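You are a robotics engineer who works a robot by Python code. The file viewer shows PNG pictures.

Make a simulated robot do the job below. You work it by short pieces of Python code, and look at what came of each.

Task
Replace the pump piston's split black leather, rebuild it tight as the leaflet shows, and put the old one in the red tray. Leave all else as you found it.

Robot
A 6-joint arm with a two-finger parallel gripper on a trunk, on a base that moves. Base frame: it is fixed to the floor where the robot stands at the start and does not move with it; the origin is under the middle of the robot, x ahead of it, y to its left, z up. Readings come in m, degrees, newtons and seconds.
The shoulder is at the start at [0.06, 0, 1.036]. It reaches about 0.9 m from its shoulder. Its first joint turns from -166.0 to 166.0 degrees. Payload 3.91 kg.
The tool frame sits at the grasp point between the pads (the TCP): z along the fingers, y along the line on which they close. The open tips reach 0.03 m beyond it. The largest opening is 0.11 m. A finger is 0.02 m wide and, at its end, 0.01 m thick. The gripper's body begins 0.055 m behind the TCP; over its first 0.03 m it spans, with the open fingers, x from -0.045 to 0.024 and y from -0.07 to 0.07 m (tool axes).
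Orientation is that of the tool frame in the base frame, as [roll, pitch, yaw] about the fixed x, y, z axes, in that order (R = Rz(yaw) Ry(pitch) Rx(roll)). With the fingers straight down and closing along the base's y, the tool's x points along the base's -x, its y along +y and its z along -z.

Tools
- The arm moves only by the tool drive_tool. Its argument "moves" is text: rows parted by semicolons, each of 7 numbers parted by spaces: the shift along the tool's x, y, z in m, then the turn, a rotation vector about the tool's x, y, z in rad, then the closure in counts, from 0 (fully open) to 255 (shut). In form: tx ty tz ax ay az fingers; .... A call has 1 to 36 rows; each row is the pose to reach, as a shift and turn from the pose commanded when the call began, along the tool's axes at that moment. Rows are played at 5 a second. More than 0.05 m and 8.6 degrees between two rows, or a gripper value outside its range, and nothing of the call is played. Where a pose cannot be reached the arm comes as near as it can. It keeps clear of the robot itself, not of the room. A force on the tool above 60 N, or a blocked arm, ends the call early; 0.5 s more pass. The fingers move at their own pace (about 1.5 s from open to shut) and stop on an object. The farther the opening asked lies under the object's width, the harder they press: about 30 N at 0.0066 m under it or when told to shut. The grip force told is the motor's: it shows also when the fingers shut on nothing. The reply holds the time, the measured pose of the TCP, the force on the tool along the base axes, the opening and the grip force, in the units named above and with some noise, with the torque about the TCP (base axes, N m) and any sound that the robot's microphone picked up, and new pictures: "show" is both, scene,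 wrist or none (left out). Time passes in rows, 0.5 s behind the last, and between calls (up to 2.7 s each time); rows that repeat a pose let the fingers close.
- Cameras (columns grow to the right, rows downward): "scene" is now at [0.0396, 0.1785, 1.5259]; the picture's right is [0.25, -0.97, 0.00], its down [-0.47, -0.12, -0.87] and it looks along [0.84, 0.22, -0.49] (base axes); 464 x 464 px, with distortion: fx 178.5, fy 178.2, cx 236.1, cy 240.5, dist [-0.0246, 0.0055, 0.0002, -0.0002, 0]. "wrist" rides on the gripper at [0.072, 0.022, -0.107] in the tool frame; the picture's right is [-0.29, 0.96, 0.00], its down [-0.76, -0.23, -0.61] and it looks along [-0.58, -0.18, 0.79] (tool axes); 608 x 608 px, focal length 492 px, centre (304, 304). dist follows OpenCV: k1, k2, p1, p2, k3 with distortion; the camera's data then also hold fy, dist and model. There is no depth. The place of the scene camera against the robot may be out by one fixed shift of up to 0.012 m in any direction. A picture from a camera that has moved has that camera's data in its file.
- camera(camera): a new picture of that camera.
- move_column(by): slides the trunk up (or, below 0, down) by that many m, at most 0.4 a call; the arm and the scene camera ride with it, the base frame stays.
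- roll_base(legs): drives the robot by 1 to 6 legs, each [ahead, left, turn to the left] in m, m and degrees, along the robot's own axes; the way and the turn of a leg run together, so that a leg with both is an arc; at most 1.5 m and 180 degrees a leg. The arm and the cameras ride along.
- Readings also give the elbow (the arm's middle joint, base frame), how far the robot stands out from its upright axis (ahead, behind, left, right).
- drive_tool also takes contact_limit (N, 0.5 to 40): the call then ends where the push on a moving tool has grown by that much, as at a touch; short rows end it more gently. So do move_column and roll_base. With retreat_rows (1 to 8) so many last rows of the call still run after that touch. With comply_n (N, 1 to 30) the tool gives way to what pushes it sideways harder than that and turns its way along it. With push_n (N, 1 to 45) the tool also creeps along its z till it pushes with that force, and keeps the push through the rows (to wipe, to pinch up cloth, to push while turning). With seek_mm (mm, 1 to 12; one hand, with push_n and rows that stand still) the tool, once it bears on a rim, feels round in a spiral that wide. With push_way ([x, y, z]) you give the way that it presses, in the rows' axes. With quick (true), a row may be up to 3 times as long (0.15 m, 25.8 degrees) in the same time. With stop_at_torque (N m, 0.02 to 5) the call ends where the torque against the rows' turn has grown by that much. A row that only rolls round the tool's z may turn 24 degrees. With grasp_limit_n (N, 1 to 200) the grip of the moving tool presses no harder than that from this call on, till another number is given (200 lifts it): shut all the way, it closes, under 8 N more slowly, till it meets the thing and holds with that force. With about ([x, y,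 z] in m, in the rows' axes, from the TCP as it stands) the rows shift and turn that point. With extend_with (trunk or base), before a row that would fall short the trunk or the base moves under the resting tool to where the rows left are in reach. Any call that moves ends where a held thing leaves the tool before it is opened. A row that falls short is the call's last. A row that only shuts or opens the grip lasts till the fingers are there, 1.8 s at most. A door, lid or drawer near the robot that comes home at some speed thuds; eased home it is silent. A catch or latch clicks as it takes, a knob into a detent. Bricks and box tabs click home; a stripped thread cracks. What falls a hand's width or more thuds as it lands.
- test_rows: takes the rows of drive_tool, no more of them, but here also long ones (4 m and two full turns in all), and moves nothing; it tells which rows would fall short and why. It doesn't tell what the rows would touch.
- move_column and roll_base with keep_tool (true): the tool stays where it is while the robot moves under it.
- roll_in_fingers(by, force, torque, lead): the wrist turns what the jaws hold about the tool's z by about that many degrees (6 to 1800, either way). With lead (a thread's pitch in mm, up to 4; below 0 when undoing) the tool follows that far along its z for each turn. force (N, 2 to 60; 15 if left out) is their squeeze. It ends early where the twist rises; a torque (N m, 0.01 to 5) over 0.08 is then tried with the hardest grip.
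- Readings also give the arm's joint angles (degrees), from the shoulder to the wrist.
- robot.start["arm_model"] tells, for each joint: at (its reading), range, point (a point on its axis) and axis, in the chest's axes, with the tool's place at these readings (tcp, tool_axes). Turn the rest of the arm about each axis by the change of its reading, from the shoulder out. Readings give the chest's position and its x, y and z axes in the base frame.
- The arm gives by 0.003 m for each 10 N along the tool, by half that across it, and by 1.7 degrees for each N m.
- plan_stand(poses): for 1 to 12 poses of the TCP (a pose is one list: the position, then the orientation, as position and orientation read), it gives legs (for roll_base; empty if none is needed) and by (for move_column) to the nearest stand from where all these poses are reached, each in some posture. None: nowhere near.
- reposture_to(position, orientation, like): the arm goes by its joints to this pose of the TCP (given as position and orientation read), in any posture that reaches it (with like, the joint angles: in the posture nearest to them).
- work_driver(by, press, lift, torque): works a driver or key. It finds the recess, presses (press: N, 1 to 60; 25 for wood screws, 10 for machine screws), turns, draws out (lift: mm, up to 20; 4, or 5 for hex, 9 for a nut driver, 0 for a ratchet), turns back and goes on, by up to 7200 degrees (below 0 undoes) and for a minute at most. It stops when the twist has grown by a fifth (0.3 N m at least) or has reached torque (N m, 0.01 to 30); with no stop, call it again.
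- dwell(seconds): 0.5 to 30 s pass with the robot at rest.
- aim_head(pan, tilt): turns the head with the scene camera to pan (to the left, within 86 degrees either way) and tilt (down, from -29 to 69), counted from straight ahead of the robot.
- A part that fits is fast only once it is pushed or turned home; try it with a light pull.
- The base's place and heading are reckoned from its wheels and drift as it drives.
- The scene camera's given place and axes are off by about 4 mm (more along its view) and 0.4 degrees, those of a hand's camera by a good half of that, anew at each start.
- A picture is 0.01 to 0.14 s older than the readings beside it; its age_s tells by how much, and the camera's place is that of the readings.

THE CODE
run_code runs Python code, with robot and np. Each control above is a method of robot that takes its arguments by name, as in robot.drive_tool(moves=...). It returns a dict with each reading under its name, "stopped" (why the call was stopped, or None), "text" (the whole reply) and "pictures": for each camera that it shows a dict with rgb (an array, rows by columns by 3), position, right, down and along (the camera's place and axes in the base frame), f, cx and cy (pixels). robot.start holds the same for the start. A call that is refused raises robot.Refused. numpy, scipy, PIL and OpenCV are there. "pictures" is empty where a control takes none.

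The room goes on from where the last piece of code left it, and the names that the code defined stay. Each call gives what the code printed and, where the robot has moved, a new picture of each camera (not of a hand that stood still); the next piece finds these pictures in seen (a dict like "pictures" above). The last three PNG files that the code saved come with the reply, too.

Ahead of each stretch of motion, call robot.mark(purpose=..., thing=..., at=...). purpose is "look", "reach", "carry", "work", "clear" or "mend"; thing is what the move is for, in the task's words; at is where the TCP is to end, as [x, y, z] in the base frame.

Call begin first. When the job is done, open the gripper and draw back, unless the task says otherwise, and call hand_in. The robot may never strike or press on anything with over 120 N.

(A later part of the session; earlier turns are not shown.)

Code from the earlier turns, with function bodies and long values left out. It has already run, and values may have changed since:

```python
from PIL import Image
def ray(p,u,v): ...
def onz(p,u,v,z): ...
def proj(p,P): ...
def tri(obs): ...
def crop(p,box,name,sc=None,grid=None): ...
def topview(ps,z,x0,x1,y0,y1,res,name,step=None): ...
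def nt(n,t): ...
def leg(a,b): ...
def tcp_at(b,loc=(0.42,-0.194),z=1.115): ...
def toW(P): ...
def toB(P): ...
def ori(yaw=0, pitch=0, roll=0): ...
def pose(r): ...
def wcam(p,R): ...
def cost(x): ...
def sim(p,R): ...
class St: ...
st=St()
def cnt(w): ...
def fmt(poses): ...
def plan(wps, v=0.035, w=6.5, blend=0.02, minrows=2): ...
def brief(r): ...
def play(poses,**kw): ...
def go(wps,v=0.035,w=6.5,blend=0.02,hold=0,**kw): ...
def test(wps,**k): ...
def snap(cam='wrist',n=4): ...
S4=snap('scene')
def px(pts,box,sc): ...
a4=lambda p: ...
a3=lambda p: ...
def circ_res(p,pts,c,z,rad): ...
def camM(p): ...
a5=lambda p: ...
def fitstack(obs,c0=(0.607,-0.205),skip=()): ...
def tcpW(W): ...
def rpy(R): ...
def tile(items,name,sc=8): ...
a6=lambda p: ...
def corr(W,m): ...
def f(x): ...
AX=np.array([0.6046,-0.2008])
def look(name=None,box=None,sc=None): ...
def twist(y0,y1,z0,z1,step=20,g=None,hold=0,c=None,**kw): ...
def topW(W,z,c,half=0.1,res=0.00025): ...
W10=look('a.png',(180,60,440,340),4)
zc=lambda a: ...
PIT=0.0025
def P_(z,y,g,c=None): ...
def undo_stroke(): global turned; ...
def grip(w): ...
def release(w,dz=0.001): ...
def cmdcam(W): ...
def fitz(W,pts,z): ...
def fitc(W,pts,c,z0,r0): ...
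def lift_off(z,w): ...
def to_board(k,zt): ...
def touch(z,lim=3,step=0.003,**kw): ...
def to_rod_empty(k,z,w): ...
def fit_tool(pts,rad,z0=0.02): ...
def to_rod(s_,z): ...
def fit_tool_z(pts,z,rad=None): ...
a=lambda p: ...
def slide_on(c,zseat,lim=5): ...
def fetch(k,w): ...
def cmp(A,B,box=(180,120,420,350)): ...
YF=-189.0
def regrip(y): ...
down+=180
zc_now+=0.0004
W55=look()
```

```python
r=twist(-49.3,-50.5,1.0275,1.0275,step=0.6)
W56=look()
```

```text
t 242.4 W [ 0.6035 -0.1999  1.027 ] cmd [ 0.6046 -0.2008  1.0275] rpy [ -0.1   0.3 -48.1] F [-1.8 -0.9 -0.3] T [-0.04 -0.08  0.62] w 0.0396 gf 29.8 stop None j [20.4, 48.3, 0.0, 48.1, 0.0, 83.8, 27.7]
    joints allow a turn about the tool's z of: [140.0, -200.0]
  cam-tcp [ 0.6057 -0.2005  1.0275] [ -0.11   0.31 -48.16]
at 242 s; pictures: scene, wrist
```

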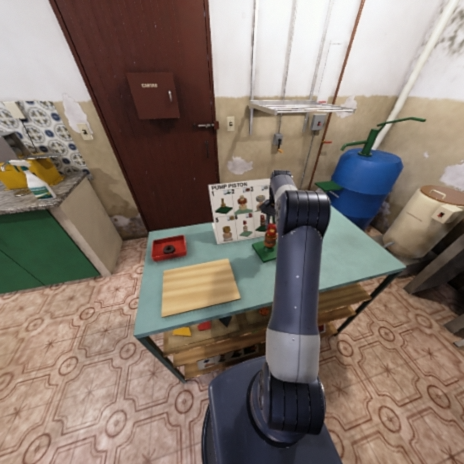

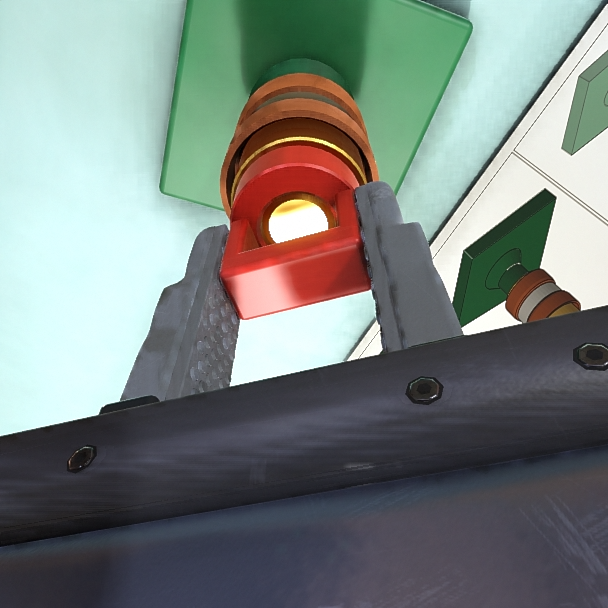

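```python
r=twist(-50.5,-57.0,1.0275,1.0274,step=1.3)
W57=look()
Image.fromarray(np.hstack([topW(W55,0.873,AX,0.11,0.0004),topW(W57,0.873,AX,0.11,0.0004)])).save('a.png')
```

```text
t 243.7 W [ 0.6034 -0.2     1.027 ] cmd [ 0.6046 -0.2008  1.0274] rpy [ -0.1   0.3 -53.9] F [-2.1 -1.5  0.1] T [ 0.18 -0.18  1.02] w 0.04 gf 30.4 stop None j [20.4, 48.3, 0.0, 48.1, 0.1, 83.9, 33.5]
    joints allow a turn about the tool's z of: [130.0, -200.0]
  cam-tcp [ 0.605  -0.1999  1.0286] [ -0.18   0.29 -53.88]
at 244 s; pictures: scene, wrist, a.png
```

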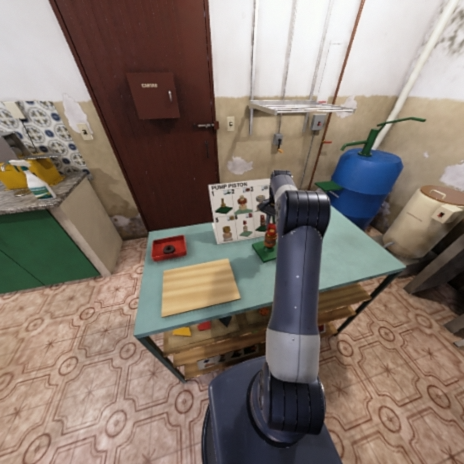

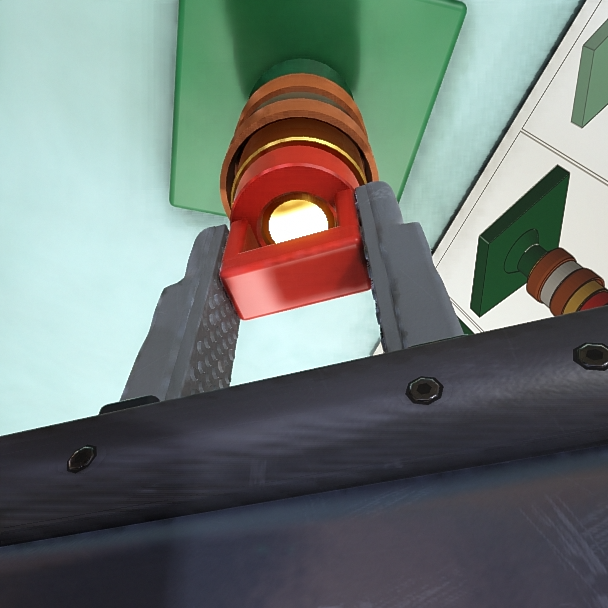

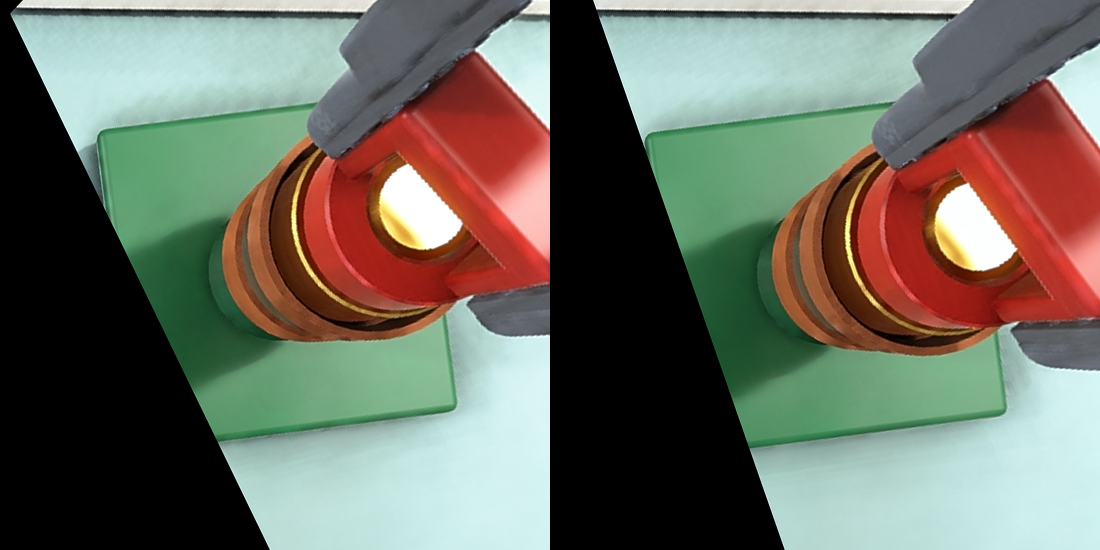

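```python
END=(0.475,-0.2,1.13)
robot.mark(purpose="clear",thing="the rebuilt piston",at=list(toB(END)))
r=grip(0.06)
r=go([((*AX,1.095),None,cnt(0.08)),(END,ori(0),0)],v=0.035,w=7.5,blend=0.02)
W58=look();S9=snap('scene')
Image.fromarray(W58['rgb']).crop((190,70,490,370)).resize((1050,1050),Image.BICUBIC).rotate(180).save('a.png')
tile([(S4,(130,170,310,340)),(S9,(130,170,310,340))],'b.png',4)
```

```text
t 244.2 W [ 0.6037 -0.1997  1.0273] cmd [ 0.6046 -0.2008  1.0274] rpy [ -0.    0.4 -55.7] F [ 0.4 -0.6  0.4] T [ 0.01 -0.02  0.  ] w 0.0599 gf 0.1 stop None j [20.4, 48.3, 0.0, 48.0, 0.1, 84.0, 35.2]
    mean force: [0.62, 0.58, -0.35]
    joints allow a turn about the tool's z of: [130.0, -200.0]
t 247.6 W [ 0.4756 -0.2028  1.1302] cmd [ 0.475 -0.2    1.13 ] rpy [0.1 0.3 1. ] F [-0.3  0.4 -0.7] T [-0.03  0.01 -0.01] w 0.1086 gf 0.2 stop None j [26.2, 25.6, 0.0, 66.3, -0.1, 88.4, -27.1]
    joints allow a turn about the tool's z of: [200.0, -140.0]
  cam-tcp [ 0.4763 -0.204   1.1297] [0.02 0.36 1.03]
at 248 s; pictures: scene, wrist, a.png, b.png
```

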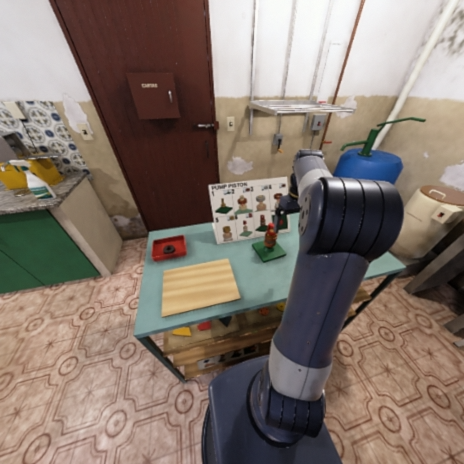

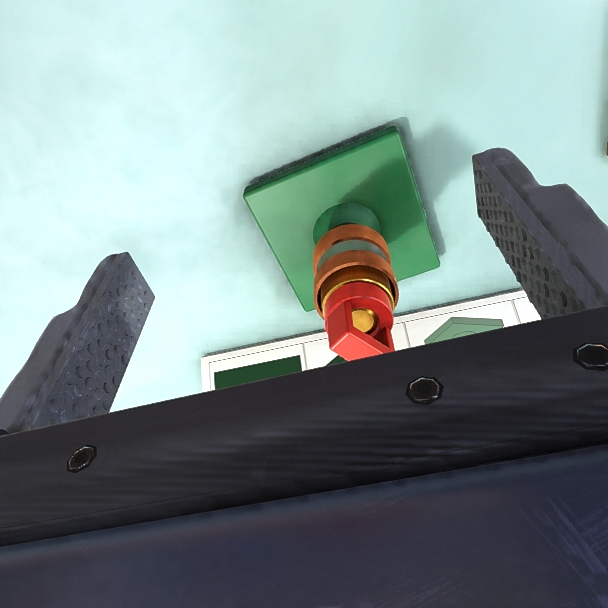

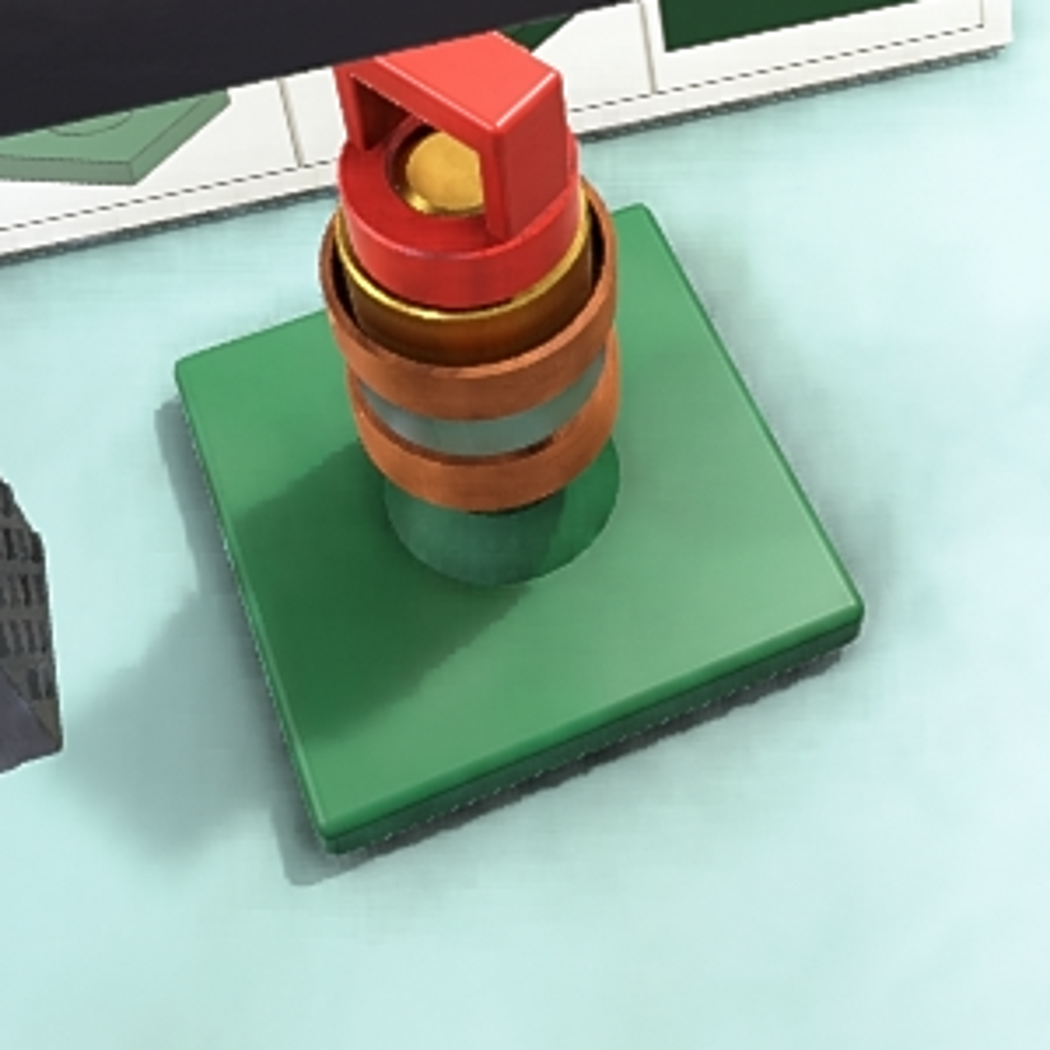

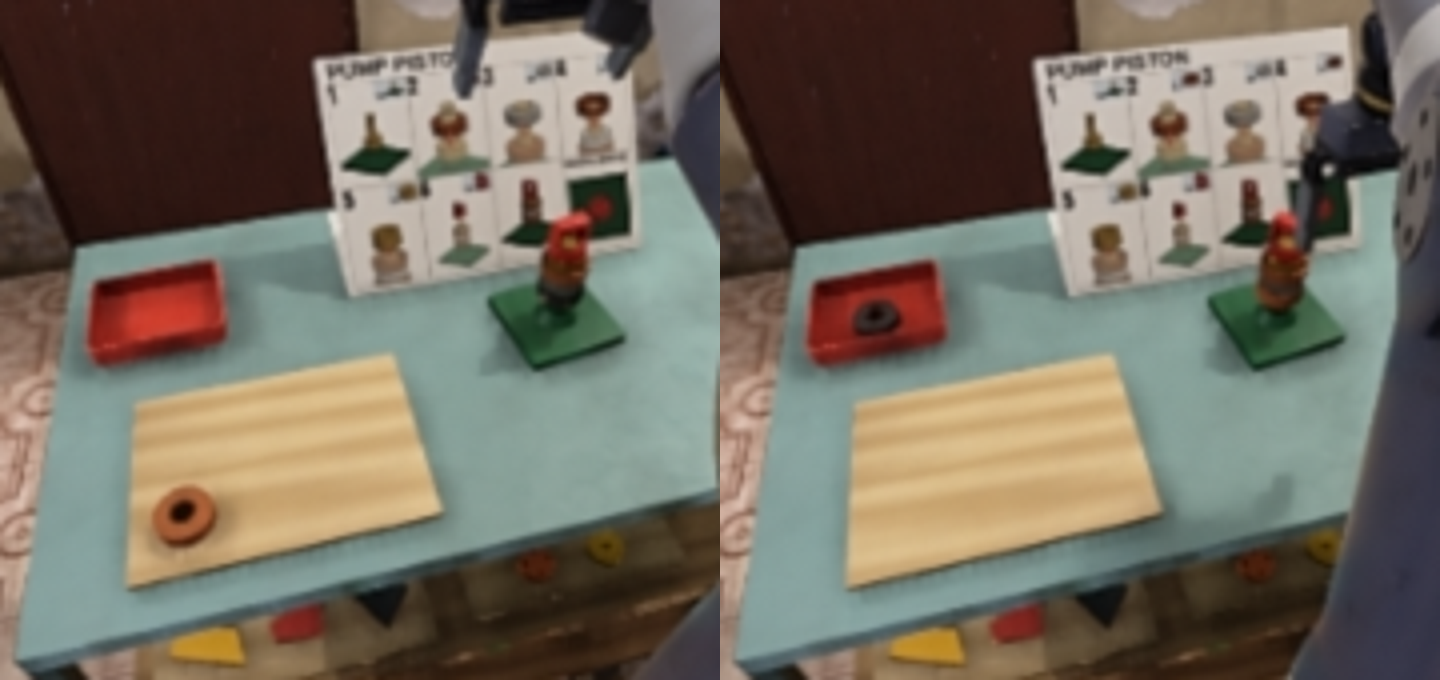

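Request:
hand_in()

```text
Handed in.
```

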